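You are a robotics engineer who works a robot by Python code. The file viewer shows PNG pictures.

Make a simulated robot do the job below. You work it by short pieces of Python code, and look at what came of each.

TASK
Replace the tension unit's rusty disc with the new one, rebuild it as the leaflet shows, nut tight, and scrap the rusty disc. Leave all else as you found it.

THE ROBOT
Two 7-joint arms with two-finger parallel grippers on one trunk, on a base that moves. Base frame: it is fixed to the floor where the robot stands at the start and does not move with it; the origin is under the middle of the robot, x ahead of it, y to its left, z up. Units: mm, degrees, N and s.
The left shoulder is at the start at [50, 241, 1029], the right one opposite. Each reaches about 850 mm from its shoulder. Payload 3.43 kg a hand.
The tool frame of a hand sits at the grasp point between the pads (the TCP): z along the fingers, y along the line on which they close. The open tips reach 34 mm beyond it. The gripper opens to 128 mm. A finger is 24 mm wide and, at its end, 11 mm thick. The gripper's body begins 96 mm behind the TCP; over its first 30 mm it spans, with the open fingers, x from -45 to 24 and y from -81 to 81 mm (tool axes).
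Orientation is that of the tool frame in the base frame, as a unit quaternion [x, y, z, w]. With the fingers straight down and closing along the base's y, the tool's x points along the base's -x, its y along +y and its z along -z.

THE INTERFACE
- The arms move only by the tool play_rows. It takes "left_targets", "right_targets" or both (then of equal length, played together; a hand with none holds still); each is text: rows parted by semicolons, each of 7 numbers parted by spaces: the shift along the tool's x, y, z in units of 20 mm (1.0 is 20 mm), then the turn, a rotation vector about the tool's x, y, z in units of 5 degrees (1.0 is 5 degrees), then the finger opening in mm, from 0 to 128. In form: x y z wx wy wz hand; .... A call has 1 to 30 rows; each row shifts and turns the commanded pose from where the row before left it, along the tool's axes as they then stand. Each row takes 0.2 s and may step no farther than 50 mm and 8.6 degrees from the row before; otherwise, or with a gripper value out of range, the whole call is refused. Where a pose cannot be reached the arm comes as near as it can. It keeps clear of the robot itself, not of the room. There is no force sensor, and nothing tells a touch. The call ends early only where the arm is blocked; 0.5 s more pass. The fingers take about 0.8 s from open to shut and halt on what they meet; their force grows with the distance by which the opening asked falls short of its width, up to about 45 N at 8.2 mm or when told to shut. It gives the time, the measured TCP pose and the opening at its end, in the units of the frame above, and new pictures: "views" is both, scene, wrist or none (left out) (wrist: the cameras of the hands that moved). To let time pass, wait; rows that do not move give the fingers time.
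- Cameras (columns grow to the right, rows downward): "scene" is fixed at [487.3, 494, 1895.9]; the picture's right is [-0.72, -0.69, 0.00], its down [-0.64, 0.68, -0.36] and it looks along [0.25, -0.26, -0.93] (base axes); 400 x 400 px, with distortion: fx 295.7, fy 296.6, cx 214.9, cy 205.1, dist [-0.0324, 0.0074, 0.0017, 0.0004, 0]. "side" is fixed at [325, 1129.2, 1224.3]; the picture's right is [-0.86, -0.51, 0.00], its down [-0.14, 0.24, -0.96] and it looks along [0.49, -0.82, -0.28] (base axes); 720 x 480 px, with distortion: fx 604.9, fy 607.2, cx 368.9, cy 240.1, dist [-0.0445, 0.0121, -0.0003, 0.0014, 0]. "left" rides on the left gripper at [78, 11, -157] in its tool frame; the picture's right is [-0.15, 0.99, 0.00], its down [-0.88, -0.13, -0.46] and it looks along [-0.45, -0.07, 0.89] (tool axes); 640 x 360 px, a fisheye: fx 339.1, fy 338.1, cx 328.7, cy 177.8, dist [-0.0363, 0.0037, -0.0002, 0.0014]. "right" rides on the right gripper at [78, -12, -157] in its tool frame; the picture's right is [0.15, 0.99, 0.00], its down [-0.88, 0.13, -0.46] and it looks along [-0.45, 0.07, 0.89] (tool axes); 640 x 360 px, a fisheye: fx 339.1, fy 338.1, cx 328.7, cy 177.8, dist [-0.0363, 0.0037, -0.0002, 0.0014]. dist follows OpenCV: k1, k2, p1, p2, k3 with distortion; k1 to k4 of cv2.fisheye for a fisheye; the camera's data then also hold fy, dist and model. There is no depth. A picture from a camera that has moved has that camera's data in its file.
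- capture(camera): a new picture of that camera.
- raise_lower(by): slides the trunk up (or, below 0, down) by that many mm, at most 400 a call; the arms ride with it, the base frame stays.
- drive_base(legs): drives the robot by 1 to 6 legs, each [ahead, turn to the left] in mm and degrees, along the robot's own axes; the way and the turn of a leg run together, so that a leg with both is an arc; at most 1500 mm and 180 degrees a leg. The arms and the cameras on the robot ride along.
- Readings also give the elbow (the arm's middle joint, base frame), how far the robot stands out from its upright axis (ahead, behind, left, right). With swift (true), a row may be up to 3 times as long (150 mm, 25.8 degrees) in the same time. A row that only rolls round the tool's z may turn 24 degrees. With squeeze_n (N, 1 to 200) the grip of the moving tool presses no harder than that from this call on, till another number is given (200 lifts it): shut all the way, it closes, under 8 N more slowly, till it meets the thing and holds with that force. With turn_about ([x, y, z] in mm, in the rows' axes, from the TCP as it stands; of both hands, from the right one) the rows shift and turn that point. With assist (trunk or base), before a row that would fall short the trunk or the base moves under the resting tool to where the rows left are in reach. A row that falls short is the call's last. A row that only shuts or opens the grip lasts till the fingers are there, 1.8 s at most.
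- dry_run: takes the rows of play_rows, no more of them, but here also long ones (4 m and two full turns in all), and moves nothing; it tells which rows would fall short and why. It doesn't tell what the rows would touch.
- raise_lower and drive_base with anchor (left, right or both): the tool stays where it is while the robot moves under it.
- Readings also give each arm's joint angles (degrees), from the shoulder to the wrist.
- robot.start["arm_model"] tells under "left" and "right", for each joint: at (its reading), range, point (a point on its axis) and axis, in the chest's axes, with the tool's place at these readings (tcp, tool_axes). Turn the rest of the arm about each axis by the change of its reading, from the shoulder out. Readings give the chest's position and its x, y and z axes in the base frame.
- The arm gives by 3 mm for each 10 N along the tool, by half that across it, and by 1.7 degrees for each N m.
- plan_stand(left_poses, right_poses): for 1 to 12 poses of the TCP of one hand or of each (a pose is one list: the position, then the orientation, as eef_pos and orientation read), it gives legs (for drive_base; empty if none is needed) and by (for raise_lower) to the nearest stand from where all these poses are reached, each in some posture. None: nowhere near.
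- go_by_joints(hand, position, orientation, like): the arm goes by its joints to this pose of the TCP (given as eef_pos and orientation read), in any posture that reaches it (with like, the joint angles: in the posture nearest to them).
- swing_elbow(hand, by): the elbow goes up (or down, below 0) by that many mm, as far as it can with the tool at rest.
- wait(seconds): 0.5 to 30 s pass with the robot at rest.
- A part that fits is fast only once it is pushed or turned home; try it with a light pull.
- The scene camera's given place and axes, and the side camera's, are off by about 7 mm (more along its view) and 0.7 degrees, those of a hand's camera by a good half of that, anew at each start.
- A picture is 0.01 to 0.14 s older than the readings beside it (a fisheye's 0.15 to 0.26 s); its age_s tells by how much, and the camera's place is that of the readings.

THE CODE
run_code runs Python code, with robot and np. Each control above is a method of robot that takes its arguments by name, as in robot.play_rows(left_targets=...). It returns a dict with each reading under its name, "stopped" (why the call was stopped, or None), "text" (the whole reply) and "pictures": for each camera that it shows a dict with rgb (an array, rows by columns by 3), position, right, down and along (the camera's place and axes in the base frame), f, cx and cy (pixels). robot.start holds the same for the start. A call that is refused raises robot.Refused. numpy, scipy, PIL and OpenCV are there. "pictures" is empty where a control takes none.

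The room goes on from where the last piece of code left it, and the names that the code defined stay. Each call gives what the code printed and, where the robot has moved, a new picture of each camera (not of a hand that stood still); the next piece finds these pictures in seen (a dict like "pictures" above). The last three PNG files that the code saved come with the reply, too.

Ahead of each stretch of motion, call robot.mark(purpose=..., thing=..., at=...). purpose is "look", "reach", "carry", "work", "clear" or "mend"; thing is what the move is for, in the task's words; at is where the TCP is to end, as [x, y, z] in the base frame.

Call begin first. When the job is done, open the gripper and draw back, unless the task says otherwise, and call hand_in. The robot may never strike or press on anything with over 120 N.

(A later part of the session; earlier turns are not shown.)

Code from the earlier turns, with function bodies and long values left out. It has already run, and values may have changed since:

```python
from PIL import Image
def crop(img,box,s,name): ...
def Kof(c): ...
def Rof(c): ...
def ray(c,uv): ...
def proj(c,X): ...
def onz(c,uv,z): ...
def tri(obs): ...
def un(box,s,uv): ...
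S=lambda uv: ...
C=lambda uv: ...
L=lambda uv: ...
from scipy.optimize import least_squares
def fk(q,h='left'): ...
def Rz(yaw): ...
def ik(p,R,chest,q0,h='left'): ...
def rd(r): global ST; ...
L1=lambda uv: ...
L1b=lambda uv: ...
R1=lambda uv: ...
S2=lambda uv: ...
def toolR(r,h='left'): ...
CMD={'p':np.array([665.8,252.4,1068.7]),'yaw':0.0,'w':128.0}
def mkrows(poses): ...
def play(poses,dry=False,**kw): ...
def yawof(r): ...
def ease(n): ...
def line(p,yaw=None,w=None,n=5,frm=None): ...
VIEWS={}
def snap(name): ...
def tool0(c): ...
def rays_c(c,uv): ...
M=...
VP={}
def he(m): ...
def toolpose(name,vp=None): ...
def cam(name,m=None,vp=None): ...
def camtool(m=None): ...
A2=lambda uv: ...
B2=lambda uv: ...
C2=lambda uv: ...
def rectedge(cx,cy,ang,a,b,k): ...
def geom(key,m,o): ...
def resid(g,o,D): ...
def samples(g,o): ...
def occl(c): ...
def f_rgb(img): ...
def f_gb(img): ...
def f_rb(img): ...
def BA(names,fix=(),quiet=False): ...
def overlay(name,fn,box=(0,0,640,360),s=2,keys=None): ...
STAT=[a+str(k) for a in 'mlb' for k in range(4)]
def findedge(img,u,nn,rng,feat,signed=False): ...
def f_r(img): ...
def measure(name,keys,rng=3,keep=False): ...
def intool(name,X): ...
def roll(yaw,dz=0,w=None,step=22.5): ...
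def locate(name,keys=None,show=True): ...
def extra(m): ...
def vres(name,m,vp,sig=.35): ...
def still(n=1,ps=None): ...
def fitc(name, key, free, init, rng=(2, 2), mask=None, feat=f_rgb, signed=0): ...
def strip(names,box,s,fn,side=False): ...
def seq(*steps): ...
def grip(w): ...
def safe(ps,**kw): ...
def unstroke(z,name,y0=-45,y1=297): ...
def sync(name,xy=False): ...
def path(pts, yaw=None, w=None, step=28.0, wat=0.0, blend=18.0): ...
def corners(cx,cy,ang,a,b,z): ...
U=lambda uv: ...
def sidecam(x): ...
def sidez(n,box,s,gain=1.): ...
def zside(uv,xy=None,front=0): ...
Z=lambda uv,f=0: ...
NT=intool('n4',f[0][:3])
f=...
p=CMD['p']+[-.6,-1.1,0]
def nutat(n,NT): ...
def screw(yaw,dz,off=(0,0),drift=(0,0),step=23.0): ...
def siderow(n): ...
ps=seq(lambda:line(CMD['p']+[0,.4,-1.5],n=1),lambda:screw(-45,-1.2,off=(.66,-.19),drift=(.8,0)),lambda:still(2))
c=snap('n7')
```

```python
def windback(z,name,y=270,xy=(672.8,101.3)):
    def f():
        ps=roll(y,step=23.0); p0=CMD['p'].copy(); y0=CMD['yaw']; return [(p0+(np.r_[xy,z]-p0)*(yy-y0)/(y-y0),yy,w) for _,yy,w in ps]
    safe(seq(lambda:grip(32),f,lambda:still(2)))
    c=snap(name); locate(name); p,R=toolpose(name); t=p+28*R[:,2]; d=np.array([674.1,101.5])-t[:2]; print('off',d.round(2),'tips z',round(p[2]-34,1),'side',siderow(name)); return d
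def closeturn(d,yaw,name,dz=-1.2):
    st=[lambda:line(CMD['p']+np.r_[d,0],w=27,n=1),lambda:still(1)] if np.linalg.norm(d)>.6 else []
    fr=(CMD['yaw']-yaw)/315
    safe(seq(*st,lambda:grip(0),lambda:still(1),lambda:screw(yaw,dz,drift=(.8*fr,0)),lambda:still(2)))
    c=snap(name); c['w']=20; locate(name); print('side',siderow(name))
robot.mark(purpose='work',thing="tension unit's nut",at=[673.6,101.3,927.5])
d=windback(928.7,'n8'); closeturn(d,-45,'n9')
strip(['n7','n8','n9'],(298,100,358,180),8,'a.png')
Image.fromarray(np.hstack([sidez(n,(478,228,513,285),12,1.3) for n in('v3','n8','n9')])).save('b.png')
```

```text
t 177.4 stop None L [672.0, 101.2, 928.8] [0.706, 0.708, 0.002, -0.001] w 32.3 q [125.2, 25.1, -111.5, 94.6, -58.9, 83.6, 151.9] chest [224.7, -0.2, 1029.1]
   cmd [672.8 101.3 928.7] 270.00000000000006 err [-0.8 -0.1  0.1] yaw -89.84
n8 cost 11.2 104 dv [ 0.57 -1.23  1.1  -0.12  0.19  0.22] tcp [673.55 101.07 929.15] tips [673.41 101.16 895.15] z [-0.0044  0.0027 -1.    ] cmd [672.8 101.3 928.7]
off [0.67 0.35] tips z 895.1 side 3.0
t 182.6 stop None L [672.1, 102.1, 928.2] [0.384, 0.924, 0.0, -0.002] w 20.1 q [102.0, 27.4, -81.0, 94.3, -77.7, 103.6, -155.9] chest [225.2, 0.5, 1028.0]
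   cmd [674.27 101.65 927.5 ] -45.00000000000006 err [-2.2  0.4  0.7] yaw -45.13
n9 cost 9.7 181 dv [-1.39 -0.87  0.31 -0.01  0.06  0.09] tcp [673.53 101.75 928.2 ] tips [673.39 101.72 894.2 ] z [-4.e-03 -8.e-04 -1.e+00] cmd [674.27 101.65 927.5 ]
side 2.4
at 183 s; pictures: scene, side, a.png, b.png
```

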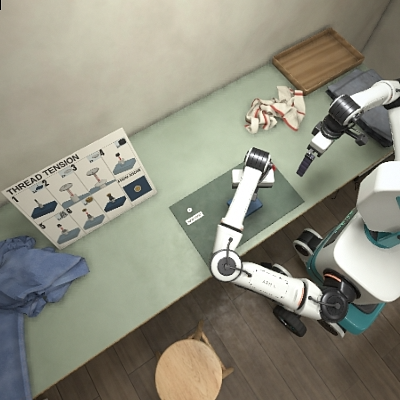

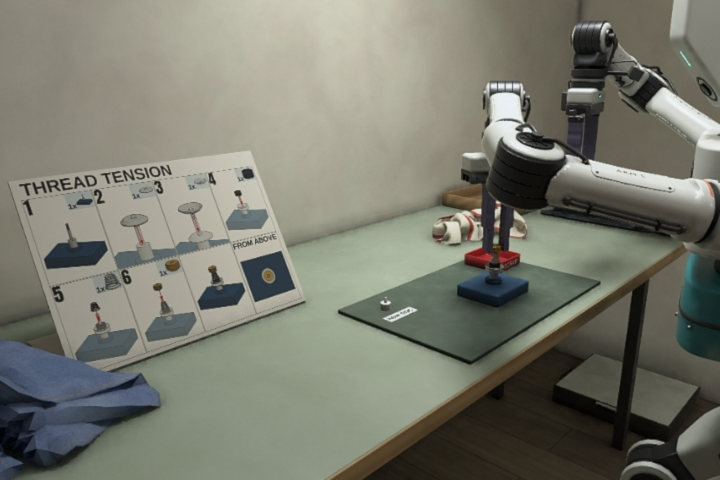

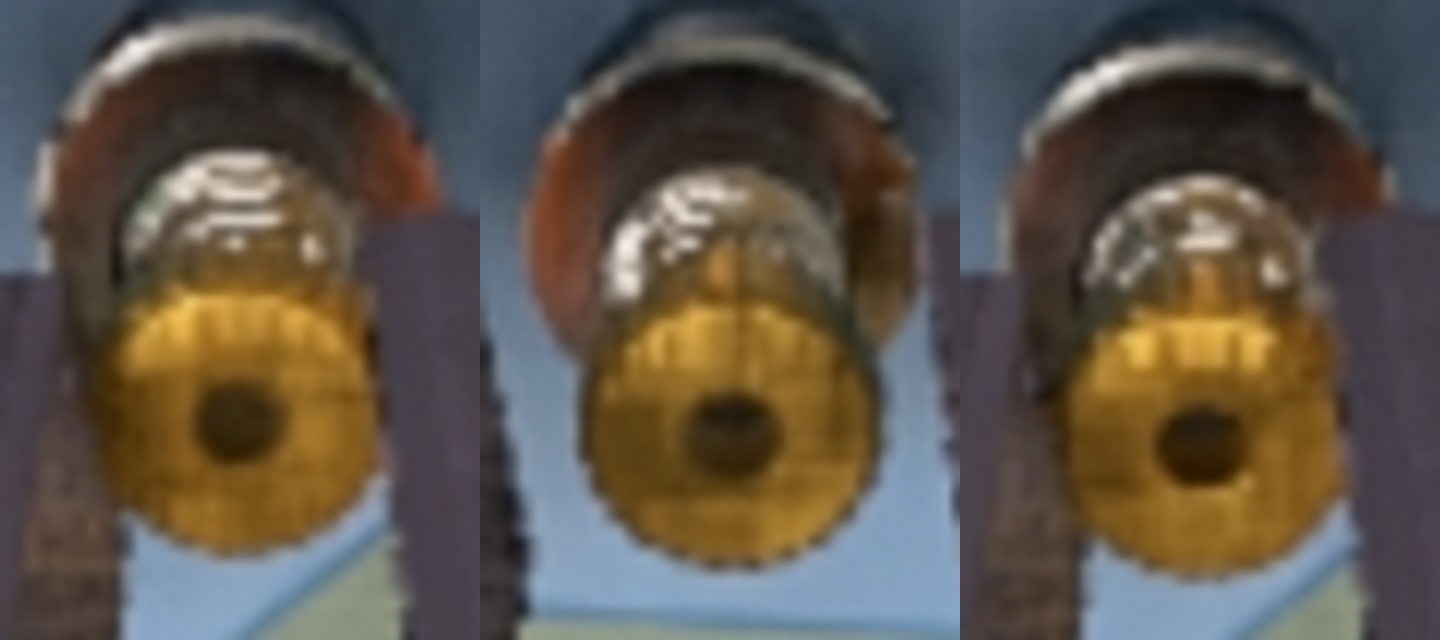

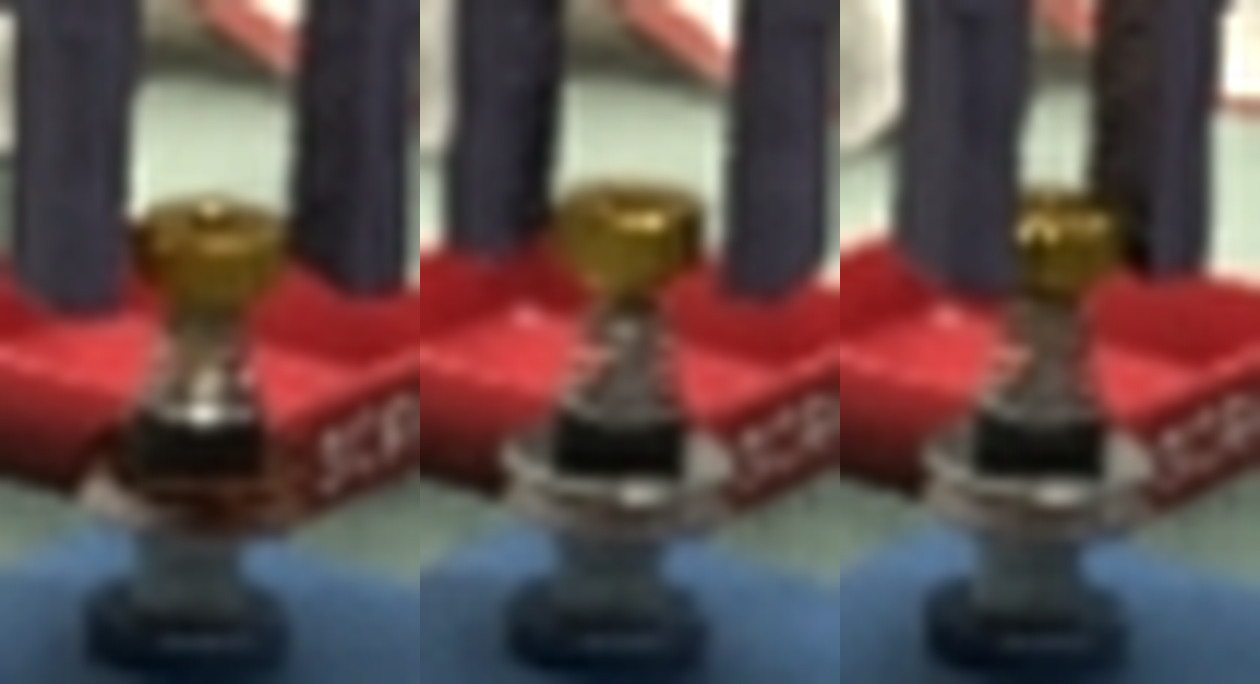

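```python
robot.mark(purpose='work',thing="tension unit's nut",at=[674,101.4,926.3])
d=windback(927.4,'n10',xy=(673.3,101.4)); closeturn(d,-45,'n11',dz=-1.1)
strip(['n9','n10','n11'],(298,100,358,180),8,'a.png')
Image.fromarray(np.hstack([sidez(n,(478,228,513,285),12,1.3) for n in('v3','n10','n11')])).save('b.png')
```

```text
t 187.0 stop None L [673.5, 101.6, 926.6] [0.705, 0.709, 0.0, 0.0] w 32.4 q [124.9, 25.3, -111.6, 94.9, -59.1, 83.3, 151.9] chest [225.2, 0.6, 1028.4]
   cmd [673.3 101.4 927.4] 270.00000000000006 err [ 0.2  0.2 -0.8] yaw -89.68
n10 cost 12.8 101 dv [-0.86 -0.91  0.88 -0.07  0.12  0.16] tcp [673.54 101.77 927.78] tips [673.42 101.78 893.78] z [-3.6e-03  3.0e-04 -1.0e+00] cmd [673.3 101.4 927.4]
off [ 0.66 -0.28] tips z 893.8 side 2.5
t 192.0 stop None L [673.4, 101.3, 927.0] [0.384, 0.924, -0.002, -0.003] w 20.3 q [101.3, 27.3, -80.4, 94.2, -78.3, 103.9, -156.0] chest [225.0, 0.9, 1026.6]
   cmd [674.76 101.12 926.3 ] -45.00000000000006 err [-1.4  0.2  0.7] yaw -45.13
n11 cost 11.5 185 dv [-0.65 -1.2   0.34 -0.   -0.07  0.05] tcp [674.28 101.22 926.76] tips [674.12 101.17 892.76] z [-0.0045 -0.0016 -1.    ] cmd [674.76 101.12 926.3 ]
side 1.4
at 192 s; pictures: scene, side, a.png, b.png
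```

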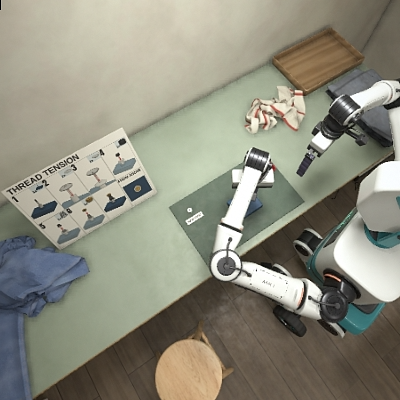

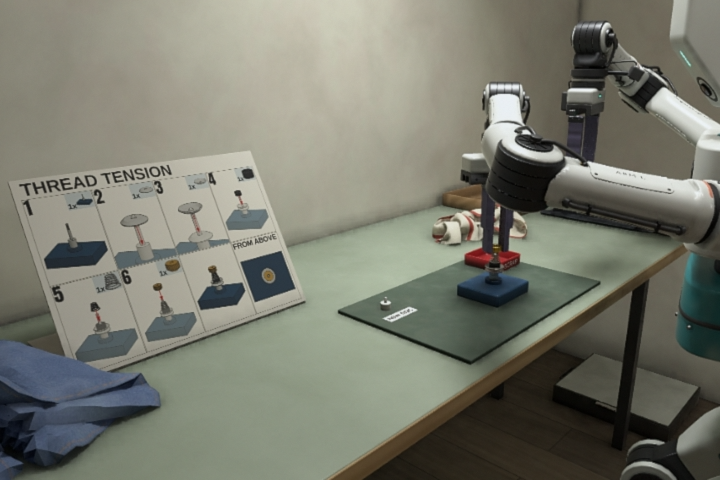

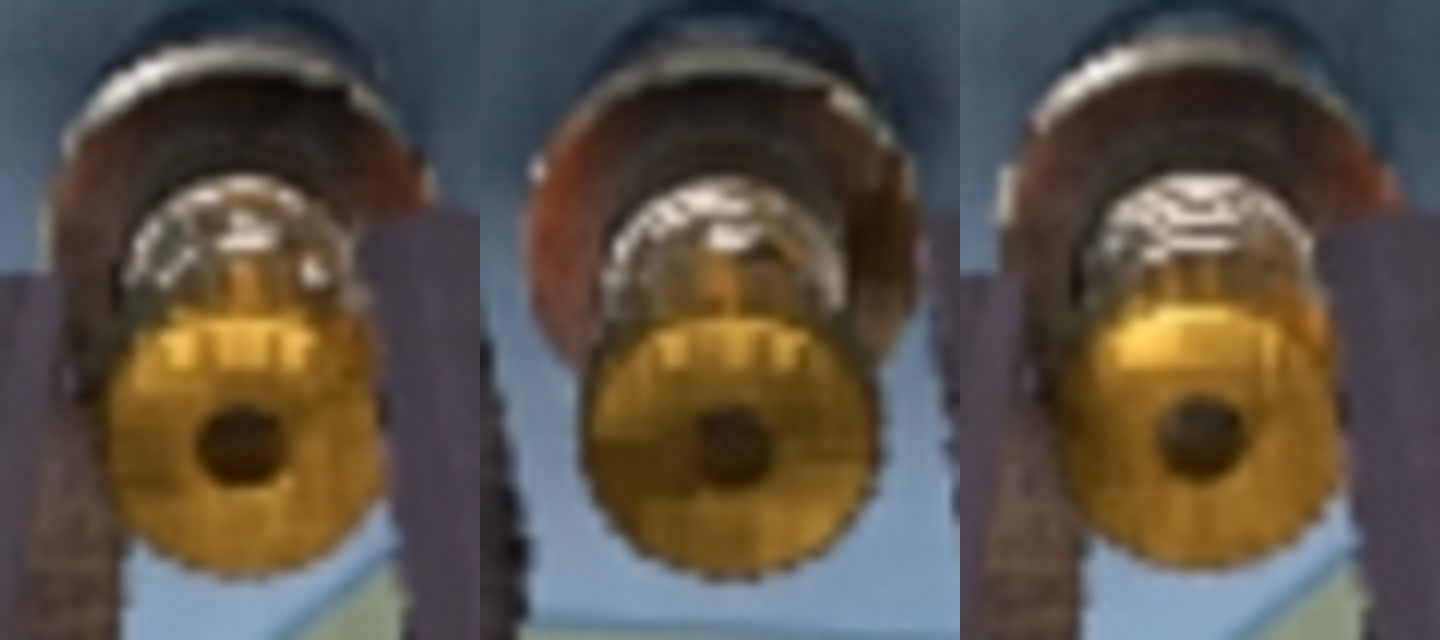

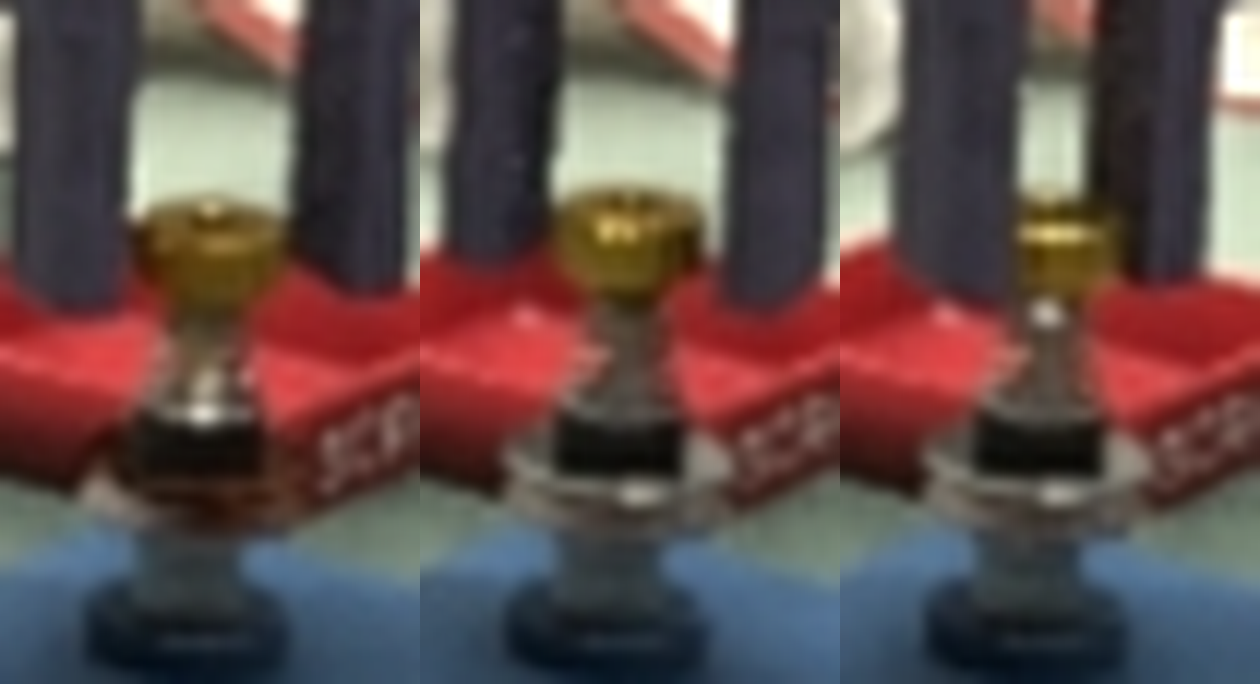

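```python
robot.mark(purpose='work',thing="tension unit's nut",at=[674.5,101.2,925.2])
d=windback(926.2,'n12',xy=(673.8,101.2)); closeturn(d,-45,'n13',dz=-1.0)
strip(['n11','n12','n13'],(298,100,358,180),8,'a.png')
Image.fromarray(np.hstack([sidez(n,(478,228,513,285),12,1.3) for n in('v3','n12','n13')])).save('b.png')
```

```text
t 196.4 stop None L [672.9, 102.2, 925.5] [0.706, 0.708, 0.0, 0.001] w 32.4 q [123.8, 25.7, -110.2, 94.9, -60.2, 84.0, 152.5] chest [225.4, -0.3, 1027.2]
   cmd [673.8 101.2 926.2] 270.00000000000006 err [-0.9  1.  -0.7] yaw -89.84
n12 cost 13.1 106 dv [ 0.44 -2.09  0.7  -0.03  0.19  0.12] tcp [673.84 101.36 926.28] tips [673.76 101.34 892.28] z [-2.2e-03 -4.0e-04 -1.0e+00] cmd [673.8 101.2 926.2]
off [0.33 0.15] tips z 892.3 side 1.3
t 201.0 stop None L [673.2, 101.2, 925.4] [0.384, 0.923, 0.0, -0.001] w 20.1 q [101.6, 27.4, -80.8, 94.5, -78.2, 103.6, -155.8] chest [224.6, 0.8, 1026.9]
   cmd [674.6 101.2 925.2] -45.00000000000006 err [-1.4  0.   0.2] yaw -45.18
n13 cost 10.6 180 dv [-1.6  -1.18 -0.4  -0.04 -0.01  0.13] tcp [673.88 101.4  925.57] tips [673.84 101.36 891.57] z [-0.0013 -0.0013 -1.    ] cmd [674.6 101.2 925.2]
side 0.9
at 201 s; pictures: scene, side, a.png, b.png
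```

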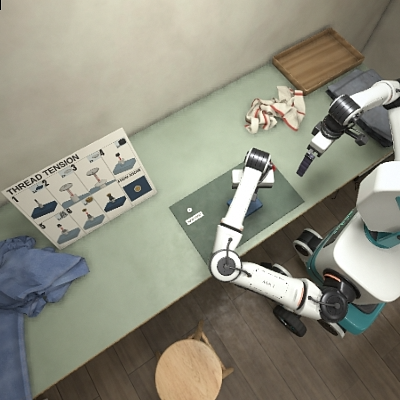

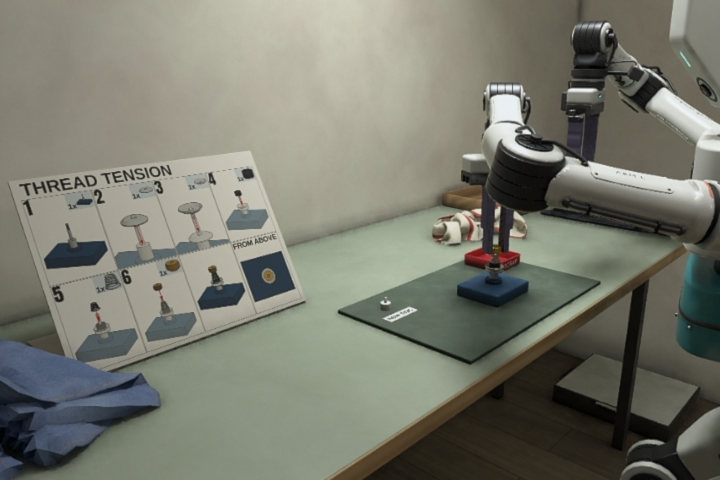

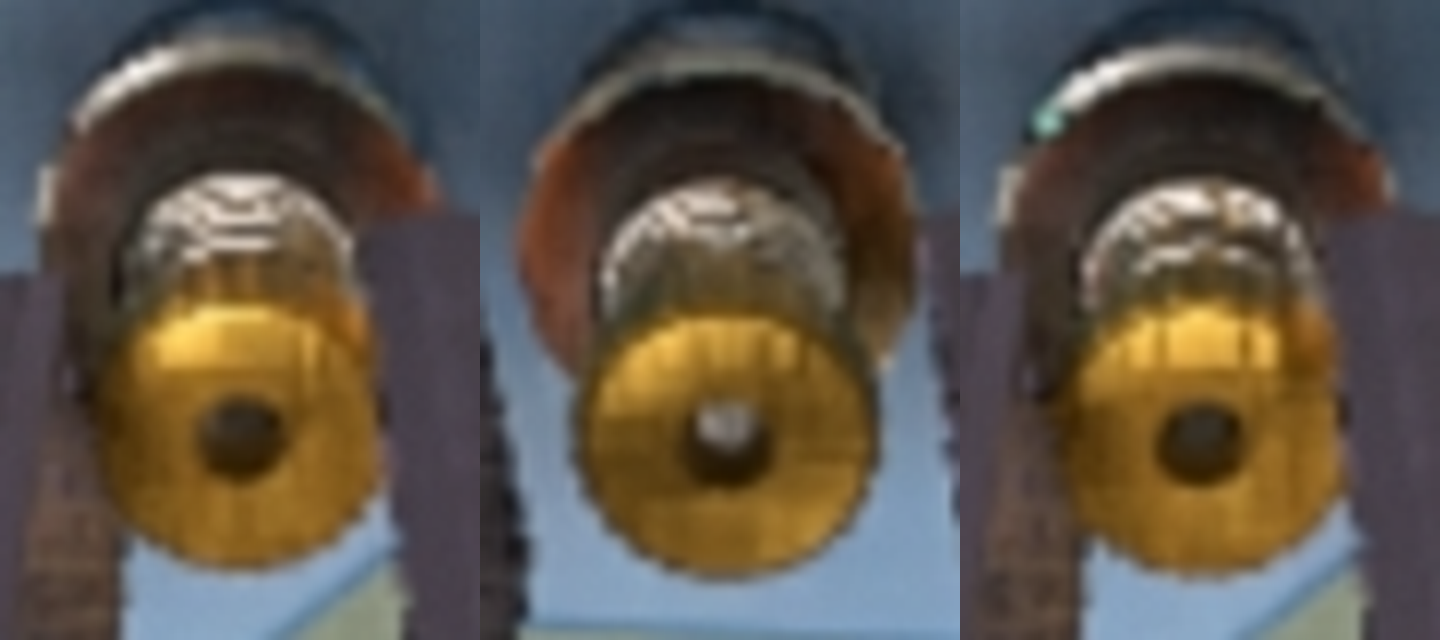

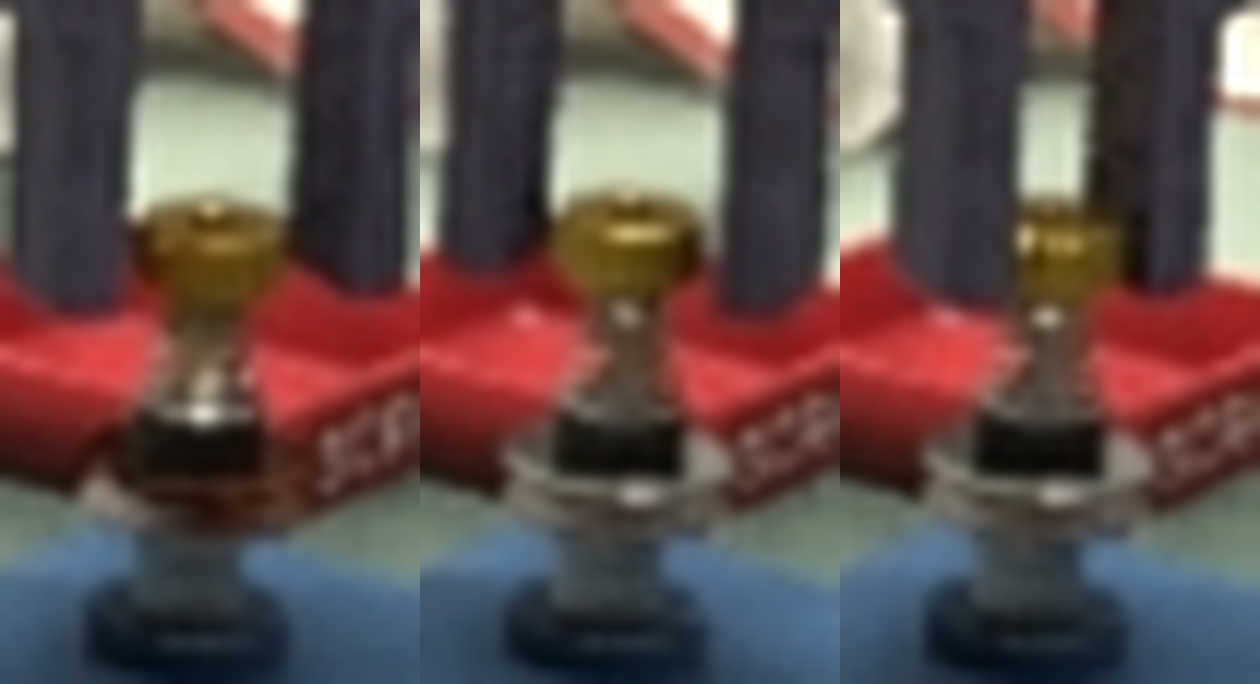

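```python
robot.mark(purpose='work',thing="tension unit's nut",at=[674.3,101.2,924.5])
d=windback(925.2,'n14',xy=(673.9,101.3))
st=[lambda:line(CMD['p']+np.r_[d,0],w=27,n=1),lambda:still(1)] if np.linalg.norm(d)>.7 else []
safe(seq(*st,lambda:grip(0),lambda:still(1)))
def basecheck(n):
    VP[n]=np.zeros(6); locate(n,keys=[k for k in STAT if k[0]!='b'],show=False); sv=dict(M)
    for rng in(6,3):
        measure(n,['b0','b1','b2','b3'],rng)
        def f(x): m=dict(M); m.update(bx=x[0],by=x[1],bang=x[2]); return vres(n,m,VP[n],1.)
        r=least_squares(f,[M['bx'],M['by'],M['bang']]); M.update(bx=r.x[0],by=r.x[1],bang=r.x[2])
    M.update(sv); return (r.x-[M['bx'],M['by'],M['bang']]).round(2)
w0=ST['left_width']; k=0; HIST=[]
while CMD['yaw']>-20:
    y=max(CMD['yaw']-(70 if k==0 else 50),-45); p=CMD['p']+[.12,0,-.15]
    n=4 if k==0 else 3
    r=safe(still(2,[(CMD['p']+(p-CMD['p'])*(i+1)/n,CMD['yaw']+(y-CMD['yaw'])*(i+1)/n,0) for i in range(n)]))
    nm='f%d'%k; c=snap(nm); c['w']=20; b=basecheck(nm); lag=(yawof(r)-y+180)%360-180
    print(nm,'lag',round(lag,2),'w',r['left_width'],'base',b,'side',siderow(nm)); HIST.append(nm); k+=1
    if lag>.6 or abs(r['left_width']-w0)>.45 or abs(b[2])>1.5 or r['stopped']: break
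strip(['n14']+HIST[-2:],(298,100,358,180),8,'a.png')
```

```text
t 205.4 stop None L [675.1, 101.7, 925.2] [0.706, 0.708, -0.001, 0.0] w 32.2 q [123.2, 25.7, -109.8, 94.6, -60.7, 84.2, 152.3] chest [225.6, 0.4, 1028.0]
   cmd [673.9 101.3 925.2] 270.00000000000006 err [1.2 0.4 0. ] yaw -89.84
n14 cost 11.6 105 dv [0.11 0.16 0.77 0.09 0.16 0.07] tcp [675.42 101.09 925.39] tips [675.32 101.08 891.39] z [-0.0031 -0.     -1.    ] cmd [673.9 101.3 925.2]
off [-1.23  0.42] tips z 891.4 side 0.9
t 206.5 stop None L [673.3, 102.4, 926.0] [0.706, 0.708, 0.001, 0.002] w 20.5 q [123.3, 25.9, -109.8, 95.1, -60.7, 84.1, 152.5] chest [225.6, 0.4, 1028.0]
   cmd [672.67 101.72 925.2 ] 270.00000000000006 err [0.6 0.7 0.8] yaw -89.84
t 207.9 stop None L [673.5, 100.3, 923.7] [0.985, 0.173, 0.001, 0.0] w 20.5 q [116.9, 27.4, -101.2, 95.0, -66.4, 89.7, 85.0] chest [225.4, 0.1, 1028.6]
   cmd [672.79 101.72 925.05] 200.00000000000006 err [ 0.7 -1.4 -1.4] yaw -160.08
f0 lag -0.08 w 20.5 base [-0.02  0.55 -0.02] side 22.1
t 209.0 stop None L [673.4, 101.0, 924.0] [0.966, -0.258, 0.002, -0.001] w 20.5 q [113.0, 27.9, -96.1, 95.0, -69.6, 92.9, 36.6] chest [225.2, 0.2, 1029.0]
   cmd [672.91 101.72 924.9 ] 150.00000000000006 err [ 0.5 -0.7 -0.9] yaw 150.09
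f1 lag 0.09 w 20.5 base [-0.07 -0.01 -0.08] side -0.1
t 210.1 stop None L [672.2, 101.7, 923.7] [0.764, -0.645, 0.002, 0.001] w 20.2 q [108.6, 28.2, -90.4, 95.1, -72.9, 96.6, -12.3] chest [225.4, -0.0, 1028.9]
   cmd [673.03 101.72 924.75] 100.00000000000006 err [-0.8 -0.  -1.1] yaw 99.66
f2 lag -0.34 w 20.2 base [-0.32 -0.57 -0.05] side 0.2
t 211.2 stop None L [671.7, 102.0, 923.6] [-0.421, 0.907, -0.002, -0.001] w 20.2 q [105.6, 28.2, -86.6, 95.1, -75.0, 99.1, -61.7] chest [225.0, 0.3, 1028.8]
   cmd [673.15 101.72 924.6 ] 50.00000000000006 err [-1.4  0.3 -1. ] yaw 49.8
f3 lag -0.2 w 20.2 base [-0.09  0.78 -0.01] side 21.7
t 212.3 stop None L [673.1, 101.8, 923.4] [0.001, 1.0, -0.002, 0.0] w 20.2 q [103.3, 28.0, -83.4, 95.2, -76.9, 101.4, -110.9] chest [224.9, 0.3, 1027.5]
   cmd [673.27 101.72 924.45] 5.684341886080802e-14 err [-0.2  0.1 -1.1] yaw -0.11
f4 lag -0.11 w 20.2 base [ 0.31 -0.02  0.05] side 22.0
t 213.5 stop None L [673.3, 102.3, 923.3] [0.384, 0.923, -0.001, 0.0] w 20.2 q [101.0, 27.8, -80.7, 95.2, -78.7, 103.2, -155.7] chest [225.5, -0.4, 1029.7]
   cmd [673.39 101.72 924.3 ] -45.0 err [-0.1  0.6 -1. ] yaw -45.18
f5 lag -0.18 w 20.2 base [-0.01 -0.04 -0.09] side -0.2
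at 214 s; pictures: scene, side, a.png
```

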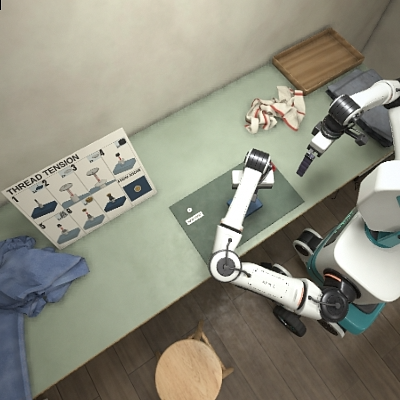

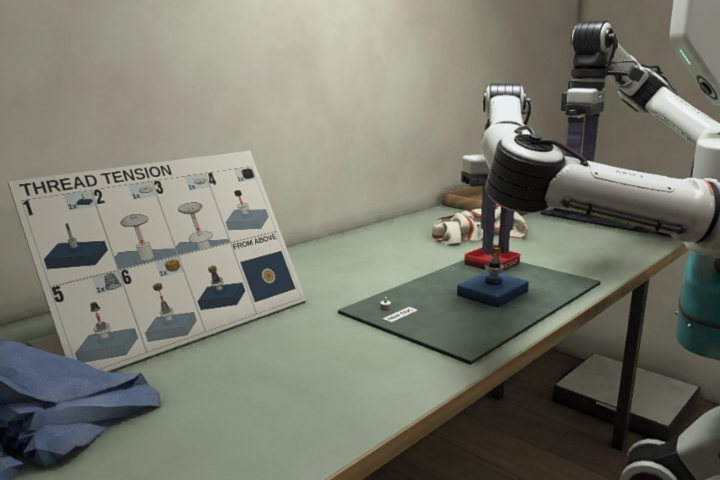

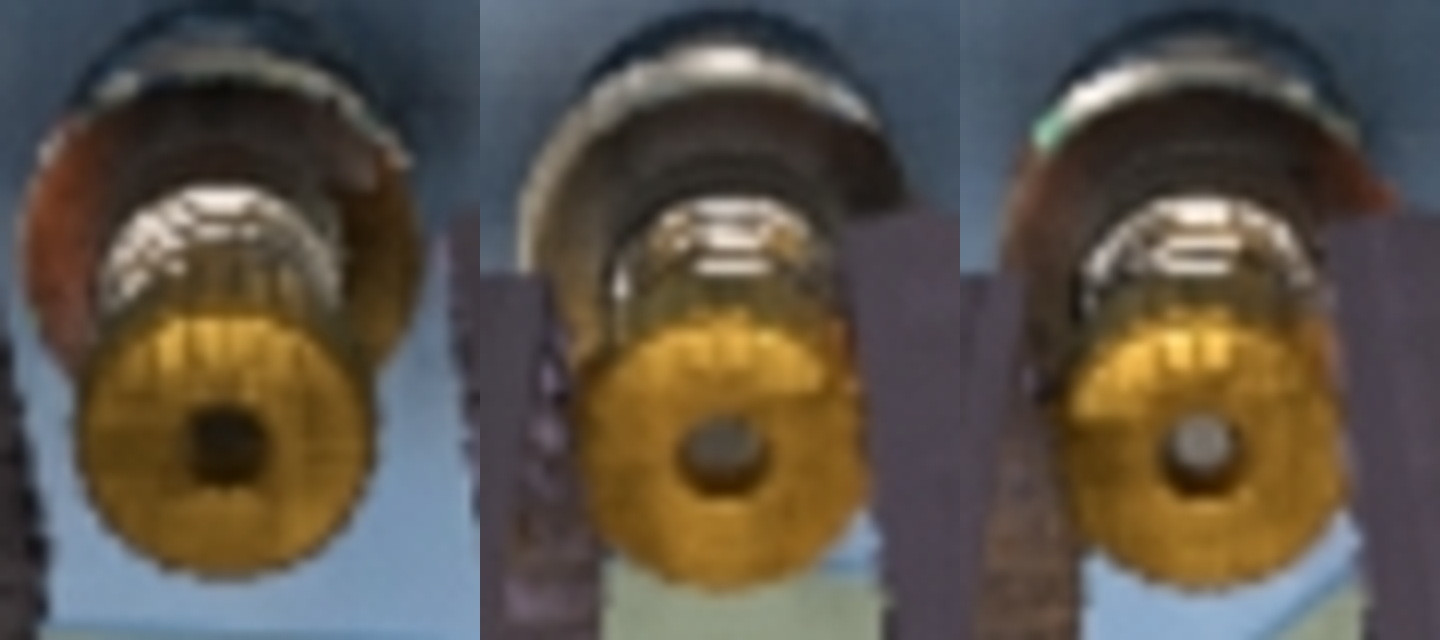

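```python
robot.mark(purpose='work',thing="tension unit's nut",at=[673.4,101.6,924.5])
d=windback(924.8,'n15',y=135,xy=(673.3,101.5))
st=[lambda:line(CMD['p']+np.r_[d,0],w=27,n=1),lambda:still(1)] if np.linalg.norm(d)>.8 else []
safe(seq(*st,lambda:grip(0),lambda:still(1)))
w0=ST['left_width']; HIST=[]; c=snap('g'); c['w']=20; locate('g'); j=0
while CMD['yaw']>-20:
    y=CMD['yaw']-32; p=CMD['p']+[0,0,-.08]; n=3
    r=safe(still(2,[(CMD['p']+(p-CMD['p'])*(i+1)/n,CMD['yaw']+(y-CMD['yaw'])*(i+1)/n,0) for i in range(n)]))
    nm='g%d'%j; c=snap(nm); c['w']=20; b=basecheck(nm); lag=(yawof(r)-y+180)%360-180
    print(nm,'lag',round(lag,2),'w',r['left_width'],'base',b,'side',siderow(nm)); HIST.append(nm); j+=1
    if lag>.6 or abs(r['left_width']-w0)>.5 or abs(b[2])>1.5 or r['stopped']: break
strip((['g']+HIST)[-3:],(298,100,358,180),8,'a.png')
```

```text
t 216.7 stop None L [674.0, 101.6, 922.0] [0.923, -0.384, -0.001, 0.0] w 32.2 q [111.3, 27.9, -94.4, 94.9, -70.7, 94.2, 21.9] chest [225.7, -0.3, 1030.0]
   cmd [673.3 101.5 924.8] 135.0 err [ 0.7  0.1 -2.8] yaw 134.82
n15 cost 19.4 196 dv [ 0.   -1.81 -0.35  0.09  0.21  0.18] tcp [674.29 101.79 923.66] tips [674.15 101.95 889.66] z [-0.0039  0.0048 -1.    ] cmd [673.3 101.5 924.8]
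off [-0.08 -0.42] tips z 889.7 side -0.3
t 217.7 stop None L [673.6, 101.3, 921.9] [0.923, -0.385, -0.002, 0.001] w 20.1 q [111.3, 27.9, -94.4, 94.9, -70.7, 94.2, 21.9] chest [225.5, -0.4, 1030.0]
   cmd [673.3 101.5 924.8] 135.0 err [ 0.3 -0.2 -2.9] yaw 134.72
g cost 17.5 197 dv [ 0.05 -1.59 -0.6   0.03  0.16  0.12] tcp [674.01 101.57 923.39] tips [673.86 101.65 889.39] z [-0.0042  0.0026 -1.    ] cmd [673.3 101.5 924.8]
t 218.8 stop None L [673.5, 101.2, 921.9] [0.782, -0.624, -0.001, 0.0] w 20.1 q [108.6, 28.0, -90.9, 95.0, -72.9, 96.5, -9.4] chest [225.6, -0.3, 1030.0]
   cmd [673.3  101.5  924.72] 103.0 err [ 0.2 -0.3 -2.8] yaw 102.82
g0 lag -0.18 w 20.1 base [ 0.24  0.61 -0.04] side -0.2
t 219.9 stop None L [673.5, 100.3, 921.7] [-0.58, 0.815, 0.001, 0.0] w 20.1 q [106.9, 28.0, -88.5, 95.1, -74.3, 98.0, -40.7] chest [225.9, -0.1, 1030.0]
   cmd [673.3  101.5  924.64] 71.0 err [ 0.2 -1.2 -2.9] yaw 70.88
g1 lag -0.12 w 20.1 base [-0.09 -0.08 -0.09] side -0.7
t 221.0 stop None L [673.4, 100.3, 921.6] [-0.334, 0.943, 0.002, 0.002] w 20.1 q [104.6, 27.9, -85.5, 95.2, -76.1, 100.0, -72.0] chest [225.9, -0.1, 1030.1]
   cmd [673.3  101.5  924.56] 39.0 err [ 0.1 -1.2 -3. ] yaw 39.01
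g2 lag 0.01 w 20.1 base [ 0.16  0.49 -0.05] side 21.9
t 222.1 stop None L [673.4, 100.4, 921.5] [-0.06, 0.998, 0.001, 0.002] w 20.1 q [103.4, 27.9, -83.9, 95.2, -77.0, 101.2, -103.8] chest [225.0, 0.7, 1029.0]
   cmd [673.3  101.5  924.48] 7.0 err [ 0.1 -1.1 -3. ] yaw 6.88
g3 lag -0.12 w 20.1 base [ 0.26  0.15 -0.02] side 21.9
t 223.7 stop None L [673.4, 100.5, 921.5] [0.216, 0.976, 0.0, 0.001] w 20.1 q [101.4, 27.8, -81.2, 95.3, -78.5, 102.9, -135.3] chest [225.2, 0.7, 1029.0]
   cmd [673.3 101.5 924.4] -25.0 err [ 0.1 -1.  -2.9] yaw -24.96
g4 lag 0.04 w 20.1 base [-0.07 -0.24 -0.13] side -8.4
at 224 s; pictures: scene, left, side, a.png
```

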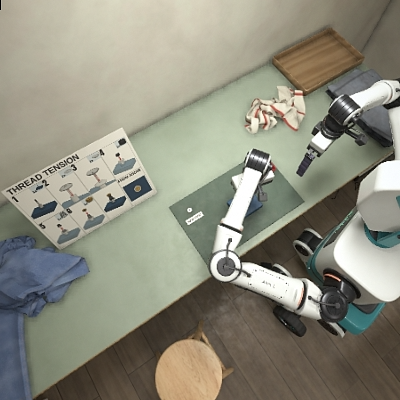

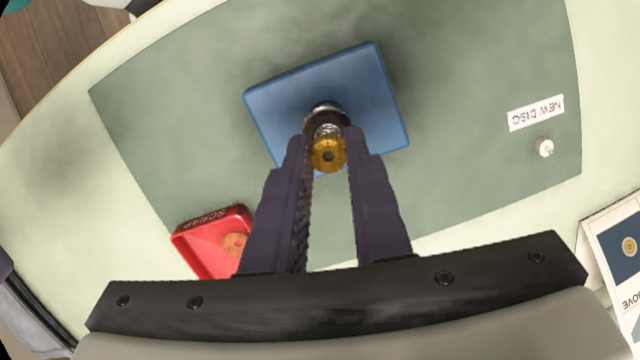

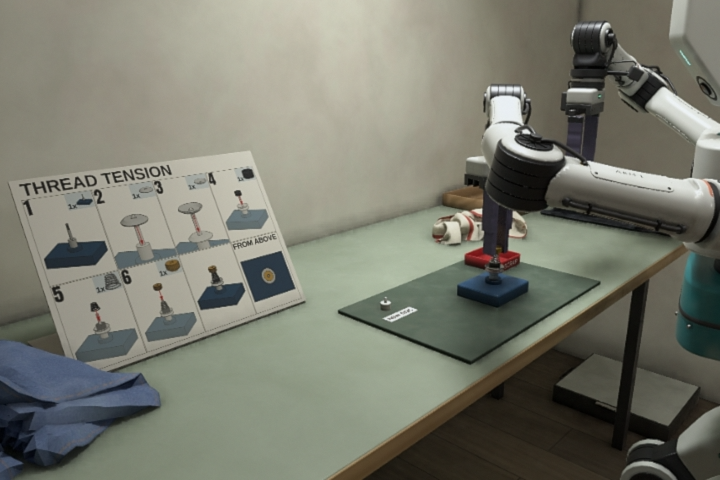

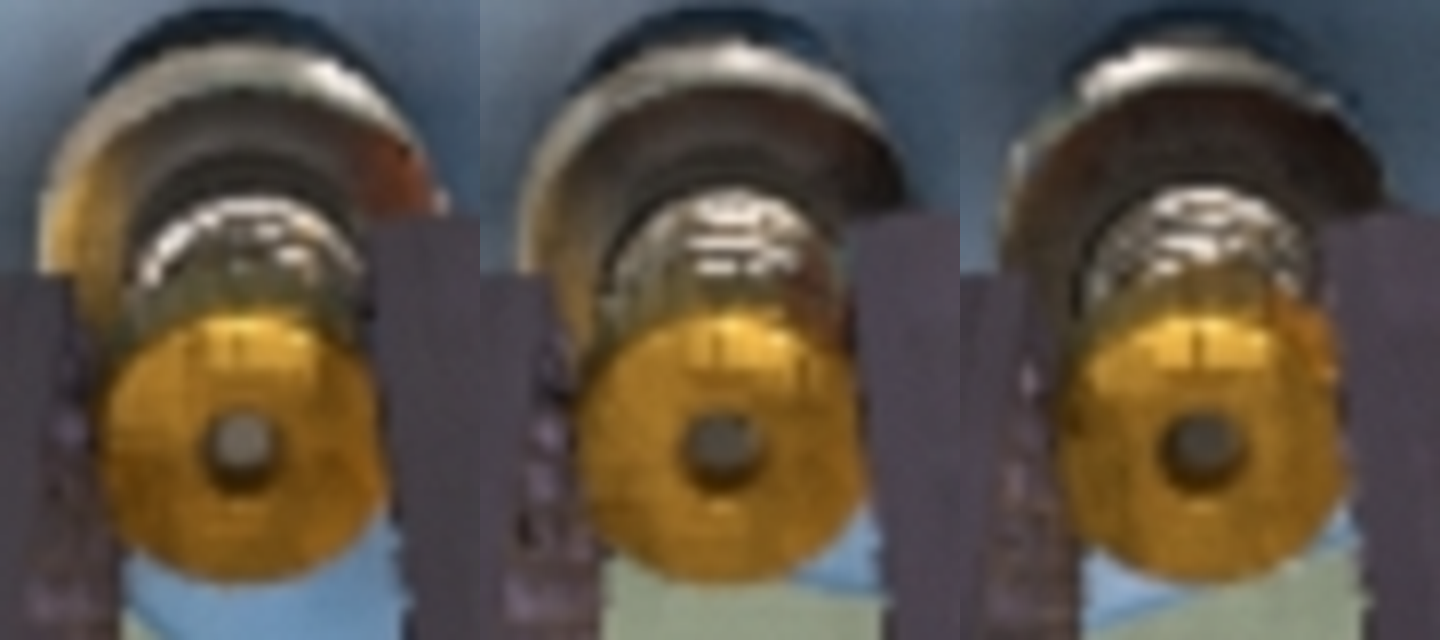

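```python
for n in['g','g0','g1','g2','g3','g4','f5','v4','v5']:
    if n[0] in'gf': locate(n,show=False)
    p,R=toolpose(n); f=fitc(n,'',[2,3],(674.0,101.5,900.5,10.3),rng=(3,2,2),mask=lambda a:(abs(a-90)<45)|(abs(a+90)<45),feat=f_r,signed=-1)
    print(n,'tcp z',p[2].round(2),'dyaw',VP[n][5].round(2),'nut',f[0][2:])
strip(['v4','g4'],(305,112,351,178),13,'a.png')
Image.fromarray(np.hstack([sidez(n,(478,232,513,280),12,1.3) for n in('v3','n15','g0','g1')])).save('b.png')
```

```text
g tcp z 923.39 dyaw 0.12 nut [901.6   10.24]
g0 tcp z 923.39 dyaw 0.22 nut [900.44  10.33]
g1 tcp z 923.24 dyaw 0.25 nut [899.46  10.15]
g2 tcp z 923.36 dyaw 0.34 nut [900.02   9.91]
g3 tcp z 923.29 dyaw 0.09 nut [898.5   9.7]
g4 tcp z 923.14 dyaw 0.13 nut [899.17  10.05]
f5 tcp z 924.09 dyaw 0.32 nut [899.86  10.  ]
v4 tcp z 924.86 dyaw -0.82 nut [900.32  10.2 ]
v5 tcp z 925.09 dyaw -2.2 nut [902.33  10.24]
at 224 s; pictures: a.png, b.png
```

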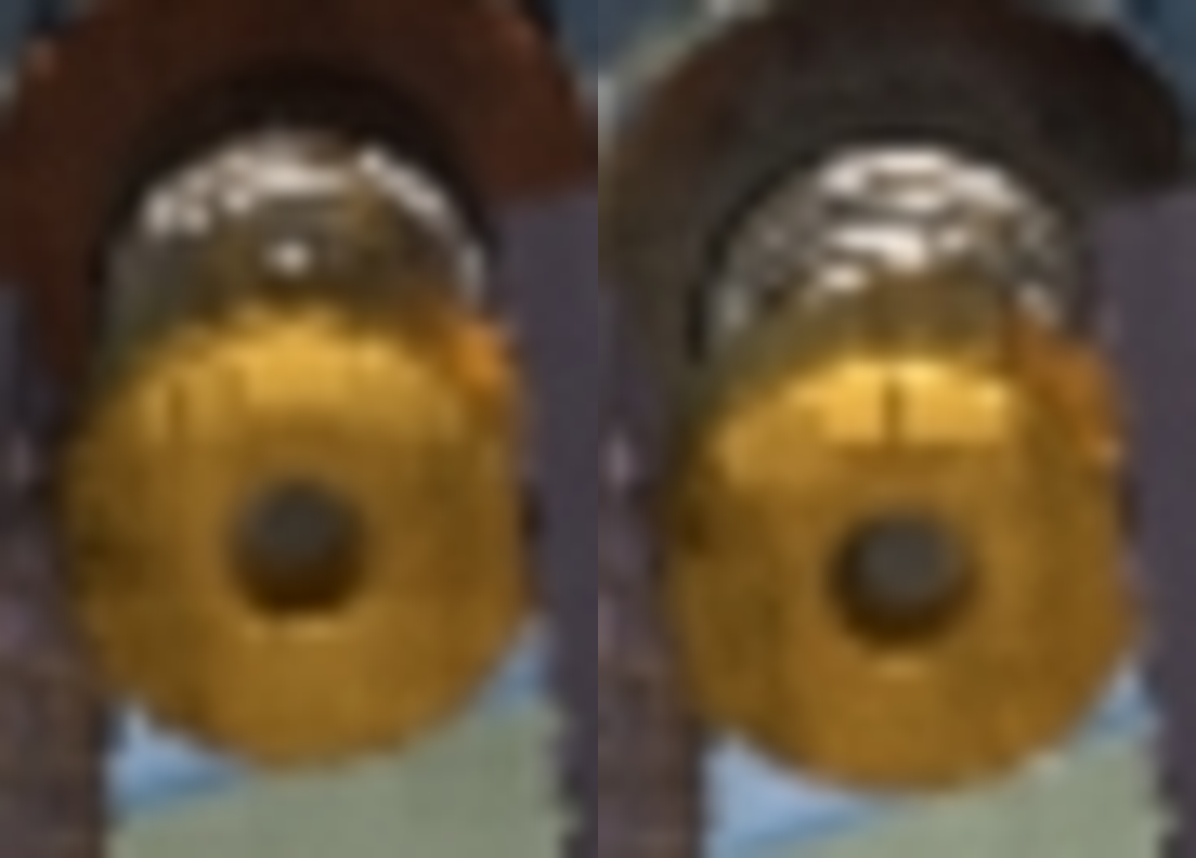

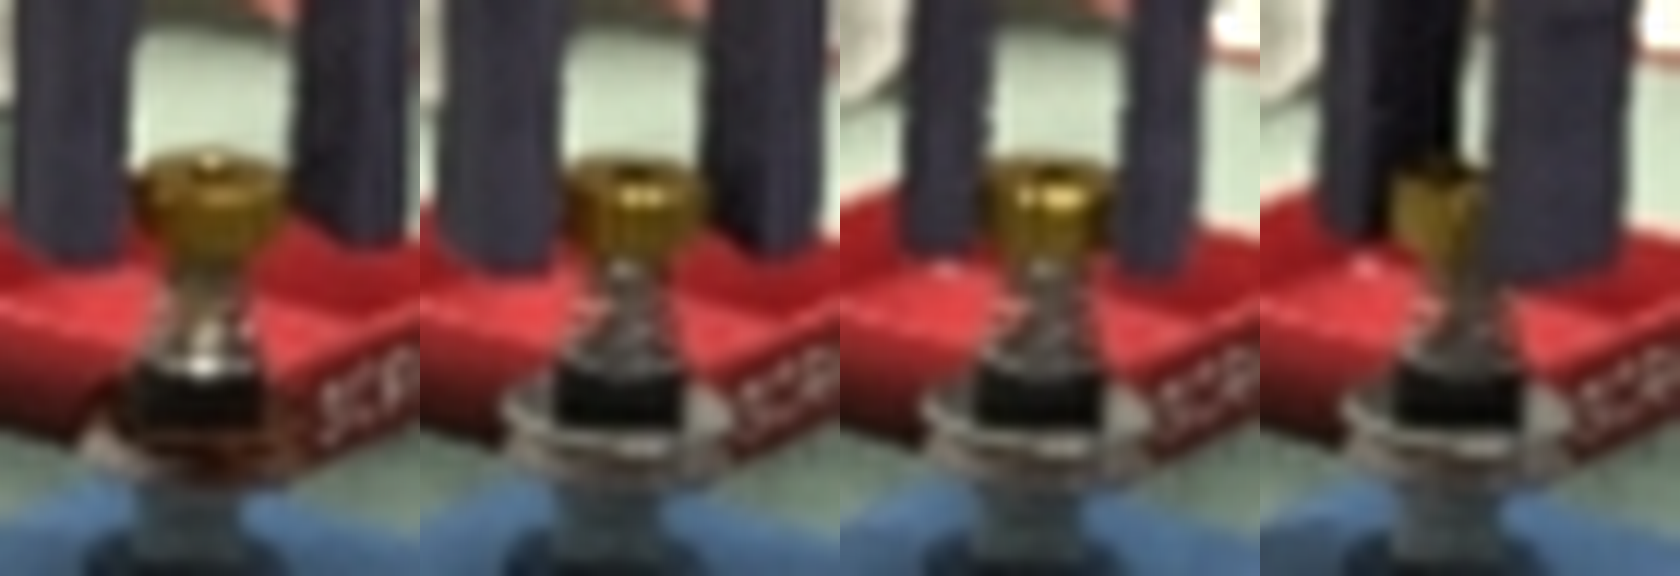

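```python
def tighten(tag,stepdeg=55,ymin=-20):
    w0=ST['left_width']; H=[]; j=0
    while CMD['yaw']>ymin:
        y=max(CMD['yaw']-stepdeg,-48); p=CMD['p']+[.08,0,-stepdeg/360]; n=3
        r=safe(still(2,[(CMD['p']+(p-CMD['p'])*(i+1)/n,CMD['yaw']+(y-CMD['yaw'])*(i+1)/n,0) for i in range(n)]))
        nm='%s%d'%(tag,j); c=snap(nm); c['w']=20; b=basecheck(nm); locate(nm,show=False); lag=(yawof(r)-y+180)%360-180
        print(nm,'lag',round(lag,2),'w',r['left_width'],'base',b,'tcp z',toolpose(nm)[0][2].round(2)); H.append(nm); j+=1
        if lag>.5 or abs(r['left_width']-w0)>.5 or abs(b[2])>1.5 or r['stopped']: break
    return H
robot.mark(purpose='work',thing="tension unit's nut",at=[673.4,101.6,924.5])
d=windback(925.3,'n16',y=290,xy=(672.9,101.5))
st=[lambda:line(CMD['p']+np.r_[d,0],w=27,n=1),lambda:still(1)] if np.linalg.norm(d)>.8 else []
safe(seq(*st,lambda:grip(0),lambda:still(1)))
c=snap('h'); c['w']=20; locate('h')
H=tighten('h')
strip((['h']+H)[-3:],(298,100,358,180),8,'a.png')
```

```text
t 228.7 stop None L [671.9, 103.0, 924.4] [0.574, 0.819, 0.0, 0.001] w 32.3 q [125.2, 25.4, -112.1, 95.3, -59.1, 82.7, 171.6] chest [225.0, 0.7, 1029.4]
   cmd [672.9 101.5 925.3] 290.00000000000006 err [-1.   1.5 -0.9] yaw -70.05
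n16 cost 20.1 108 dv [ 1.01 -0.57  1.97  0.05  0.15  0.11] tcp [674.12 101.81 926.91] tips [674.09 101.74 892.91] z [-9.0e-04 -1.9e-03 -1.0e+00] cmd [672.9 101.5 925.3]
off [ 0.01 -0.25] tips z 892.9 side -0.7
t 229.7 stop None L [672.3, 103.2, 924.3] [0.574, 0.819, 0.001, 0.002] w 20.0 q [125.2, 25.4, -112.1, 95.3, -59.2, 82.7, 171.6] chest [225.1, 0.7, 1029.4]
   cmd [672.9 101.5 925.3] 290.00000000000006 err [-0.6  1.7 -1. ] yaw -70.05
h cost 19.1 116 dv [0.48 0.09 1.07 0.09 0.16 0.12] tcp [673.87 102.62 925.91] tips [673.88 102.59 891.91] z [ 1.e-04 -8.e-04 -1.e+00] cmd [672.9 101.5 925.3]
t 230.8 stop None L [672.7, 101.9, 925.7] [0.886, 0.463, 0.001, 0.002] w 21.1 q [120.0, 26.8, -105.2, 95.1, -63.7, 87.1, 119.1] chest [225.0, 0.6, 1028.9]
   cmd [672.98 101.5  925.15] 235.00000000000006 err [-0.3  0.4  0.6] yaw -124.82
h0 lag 0.18 w 21.1 base [ 0.02 -0.83  0.04] tcp z 925.77
at 231 s; pictures: scene, left, side, a.png
```

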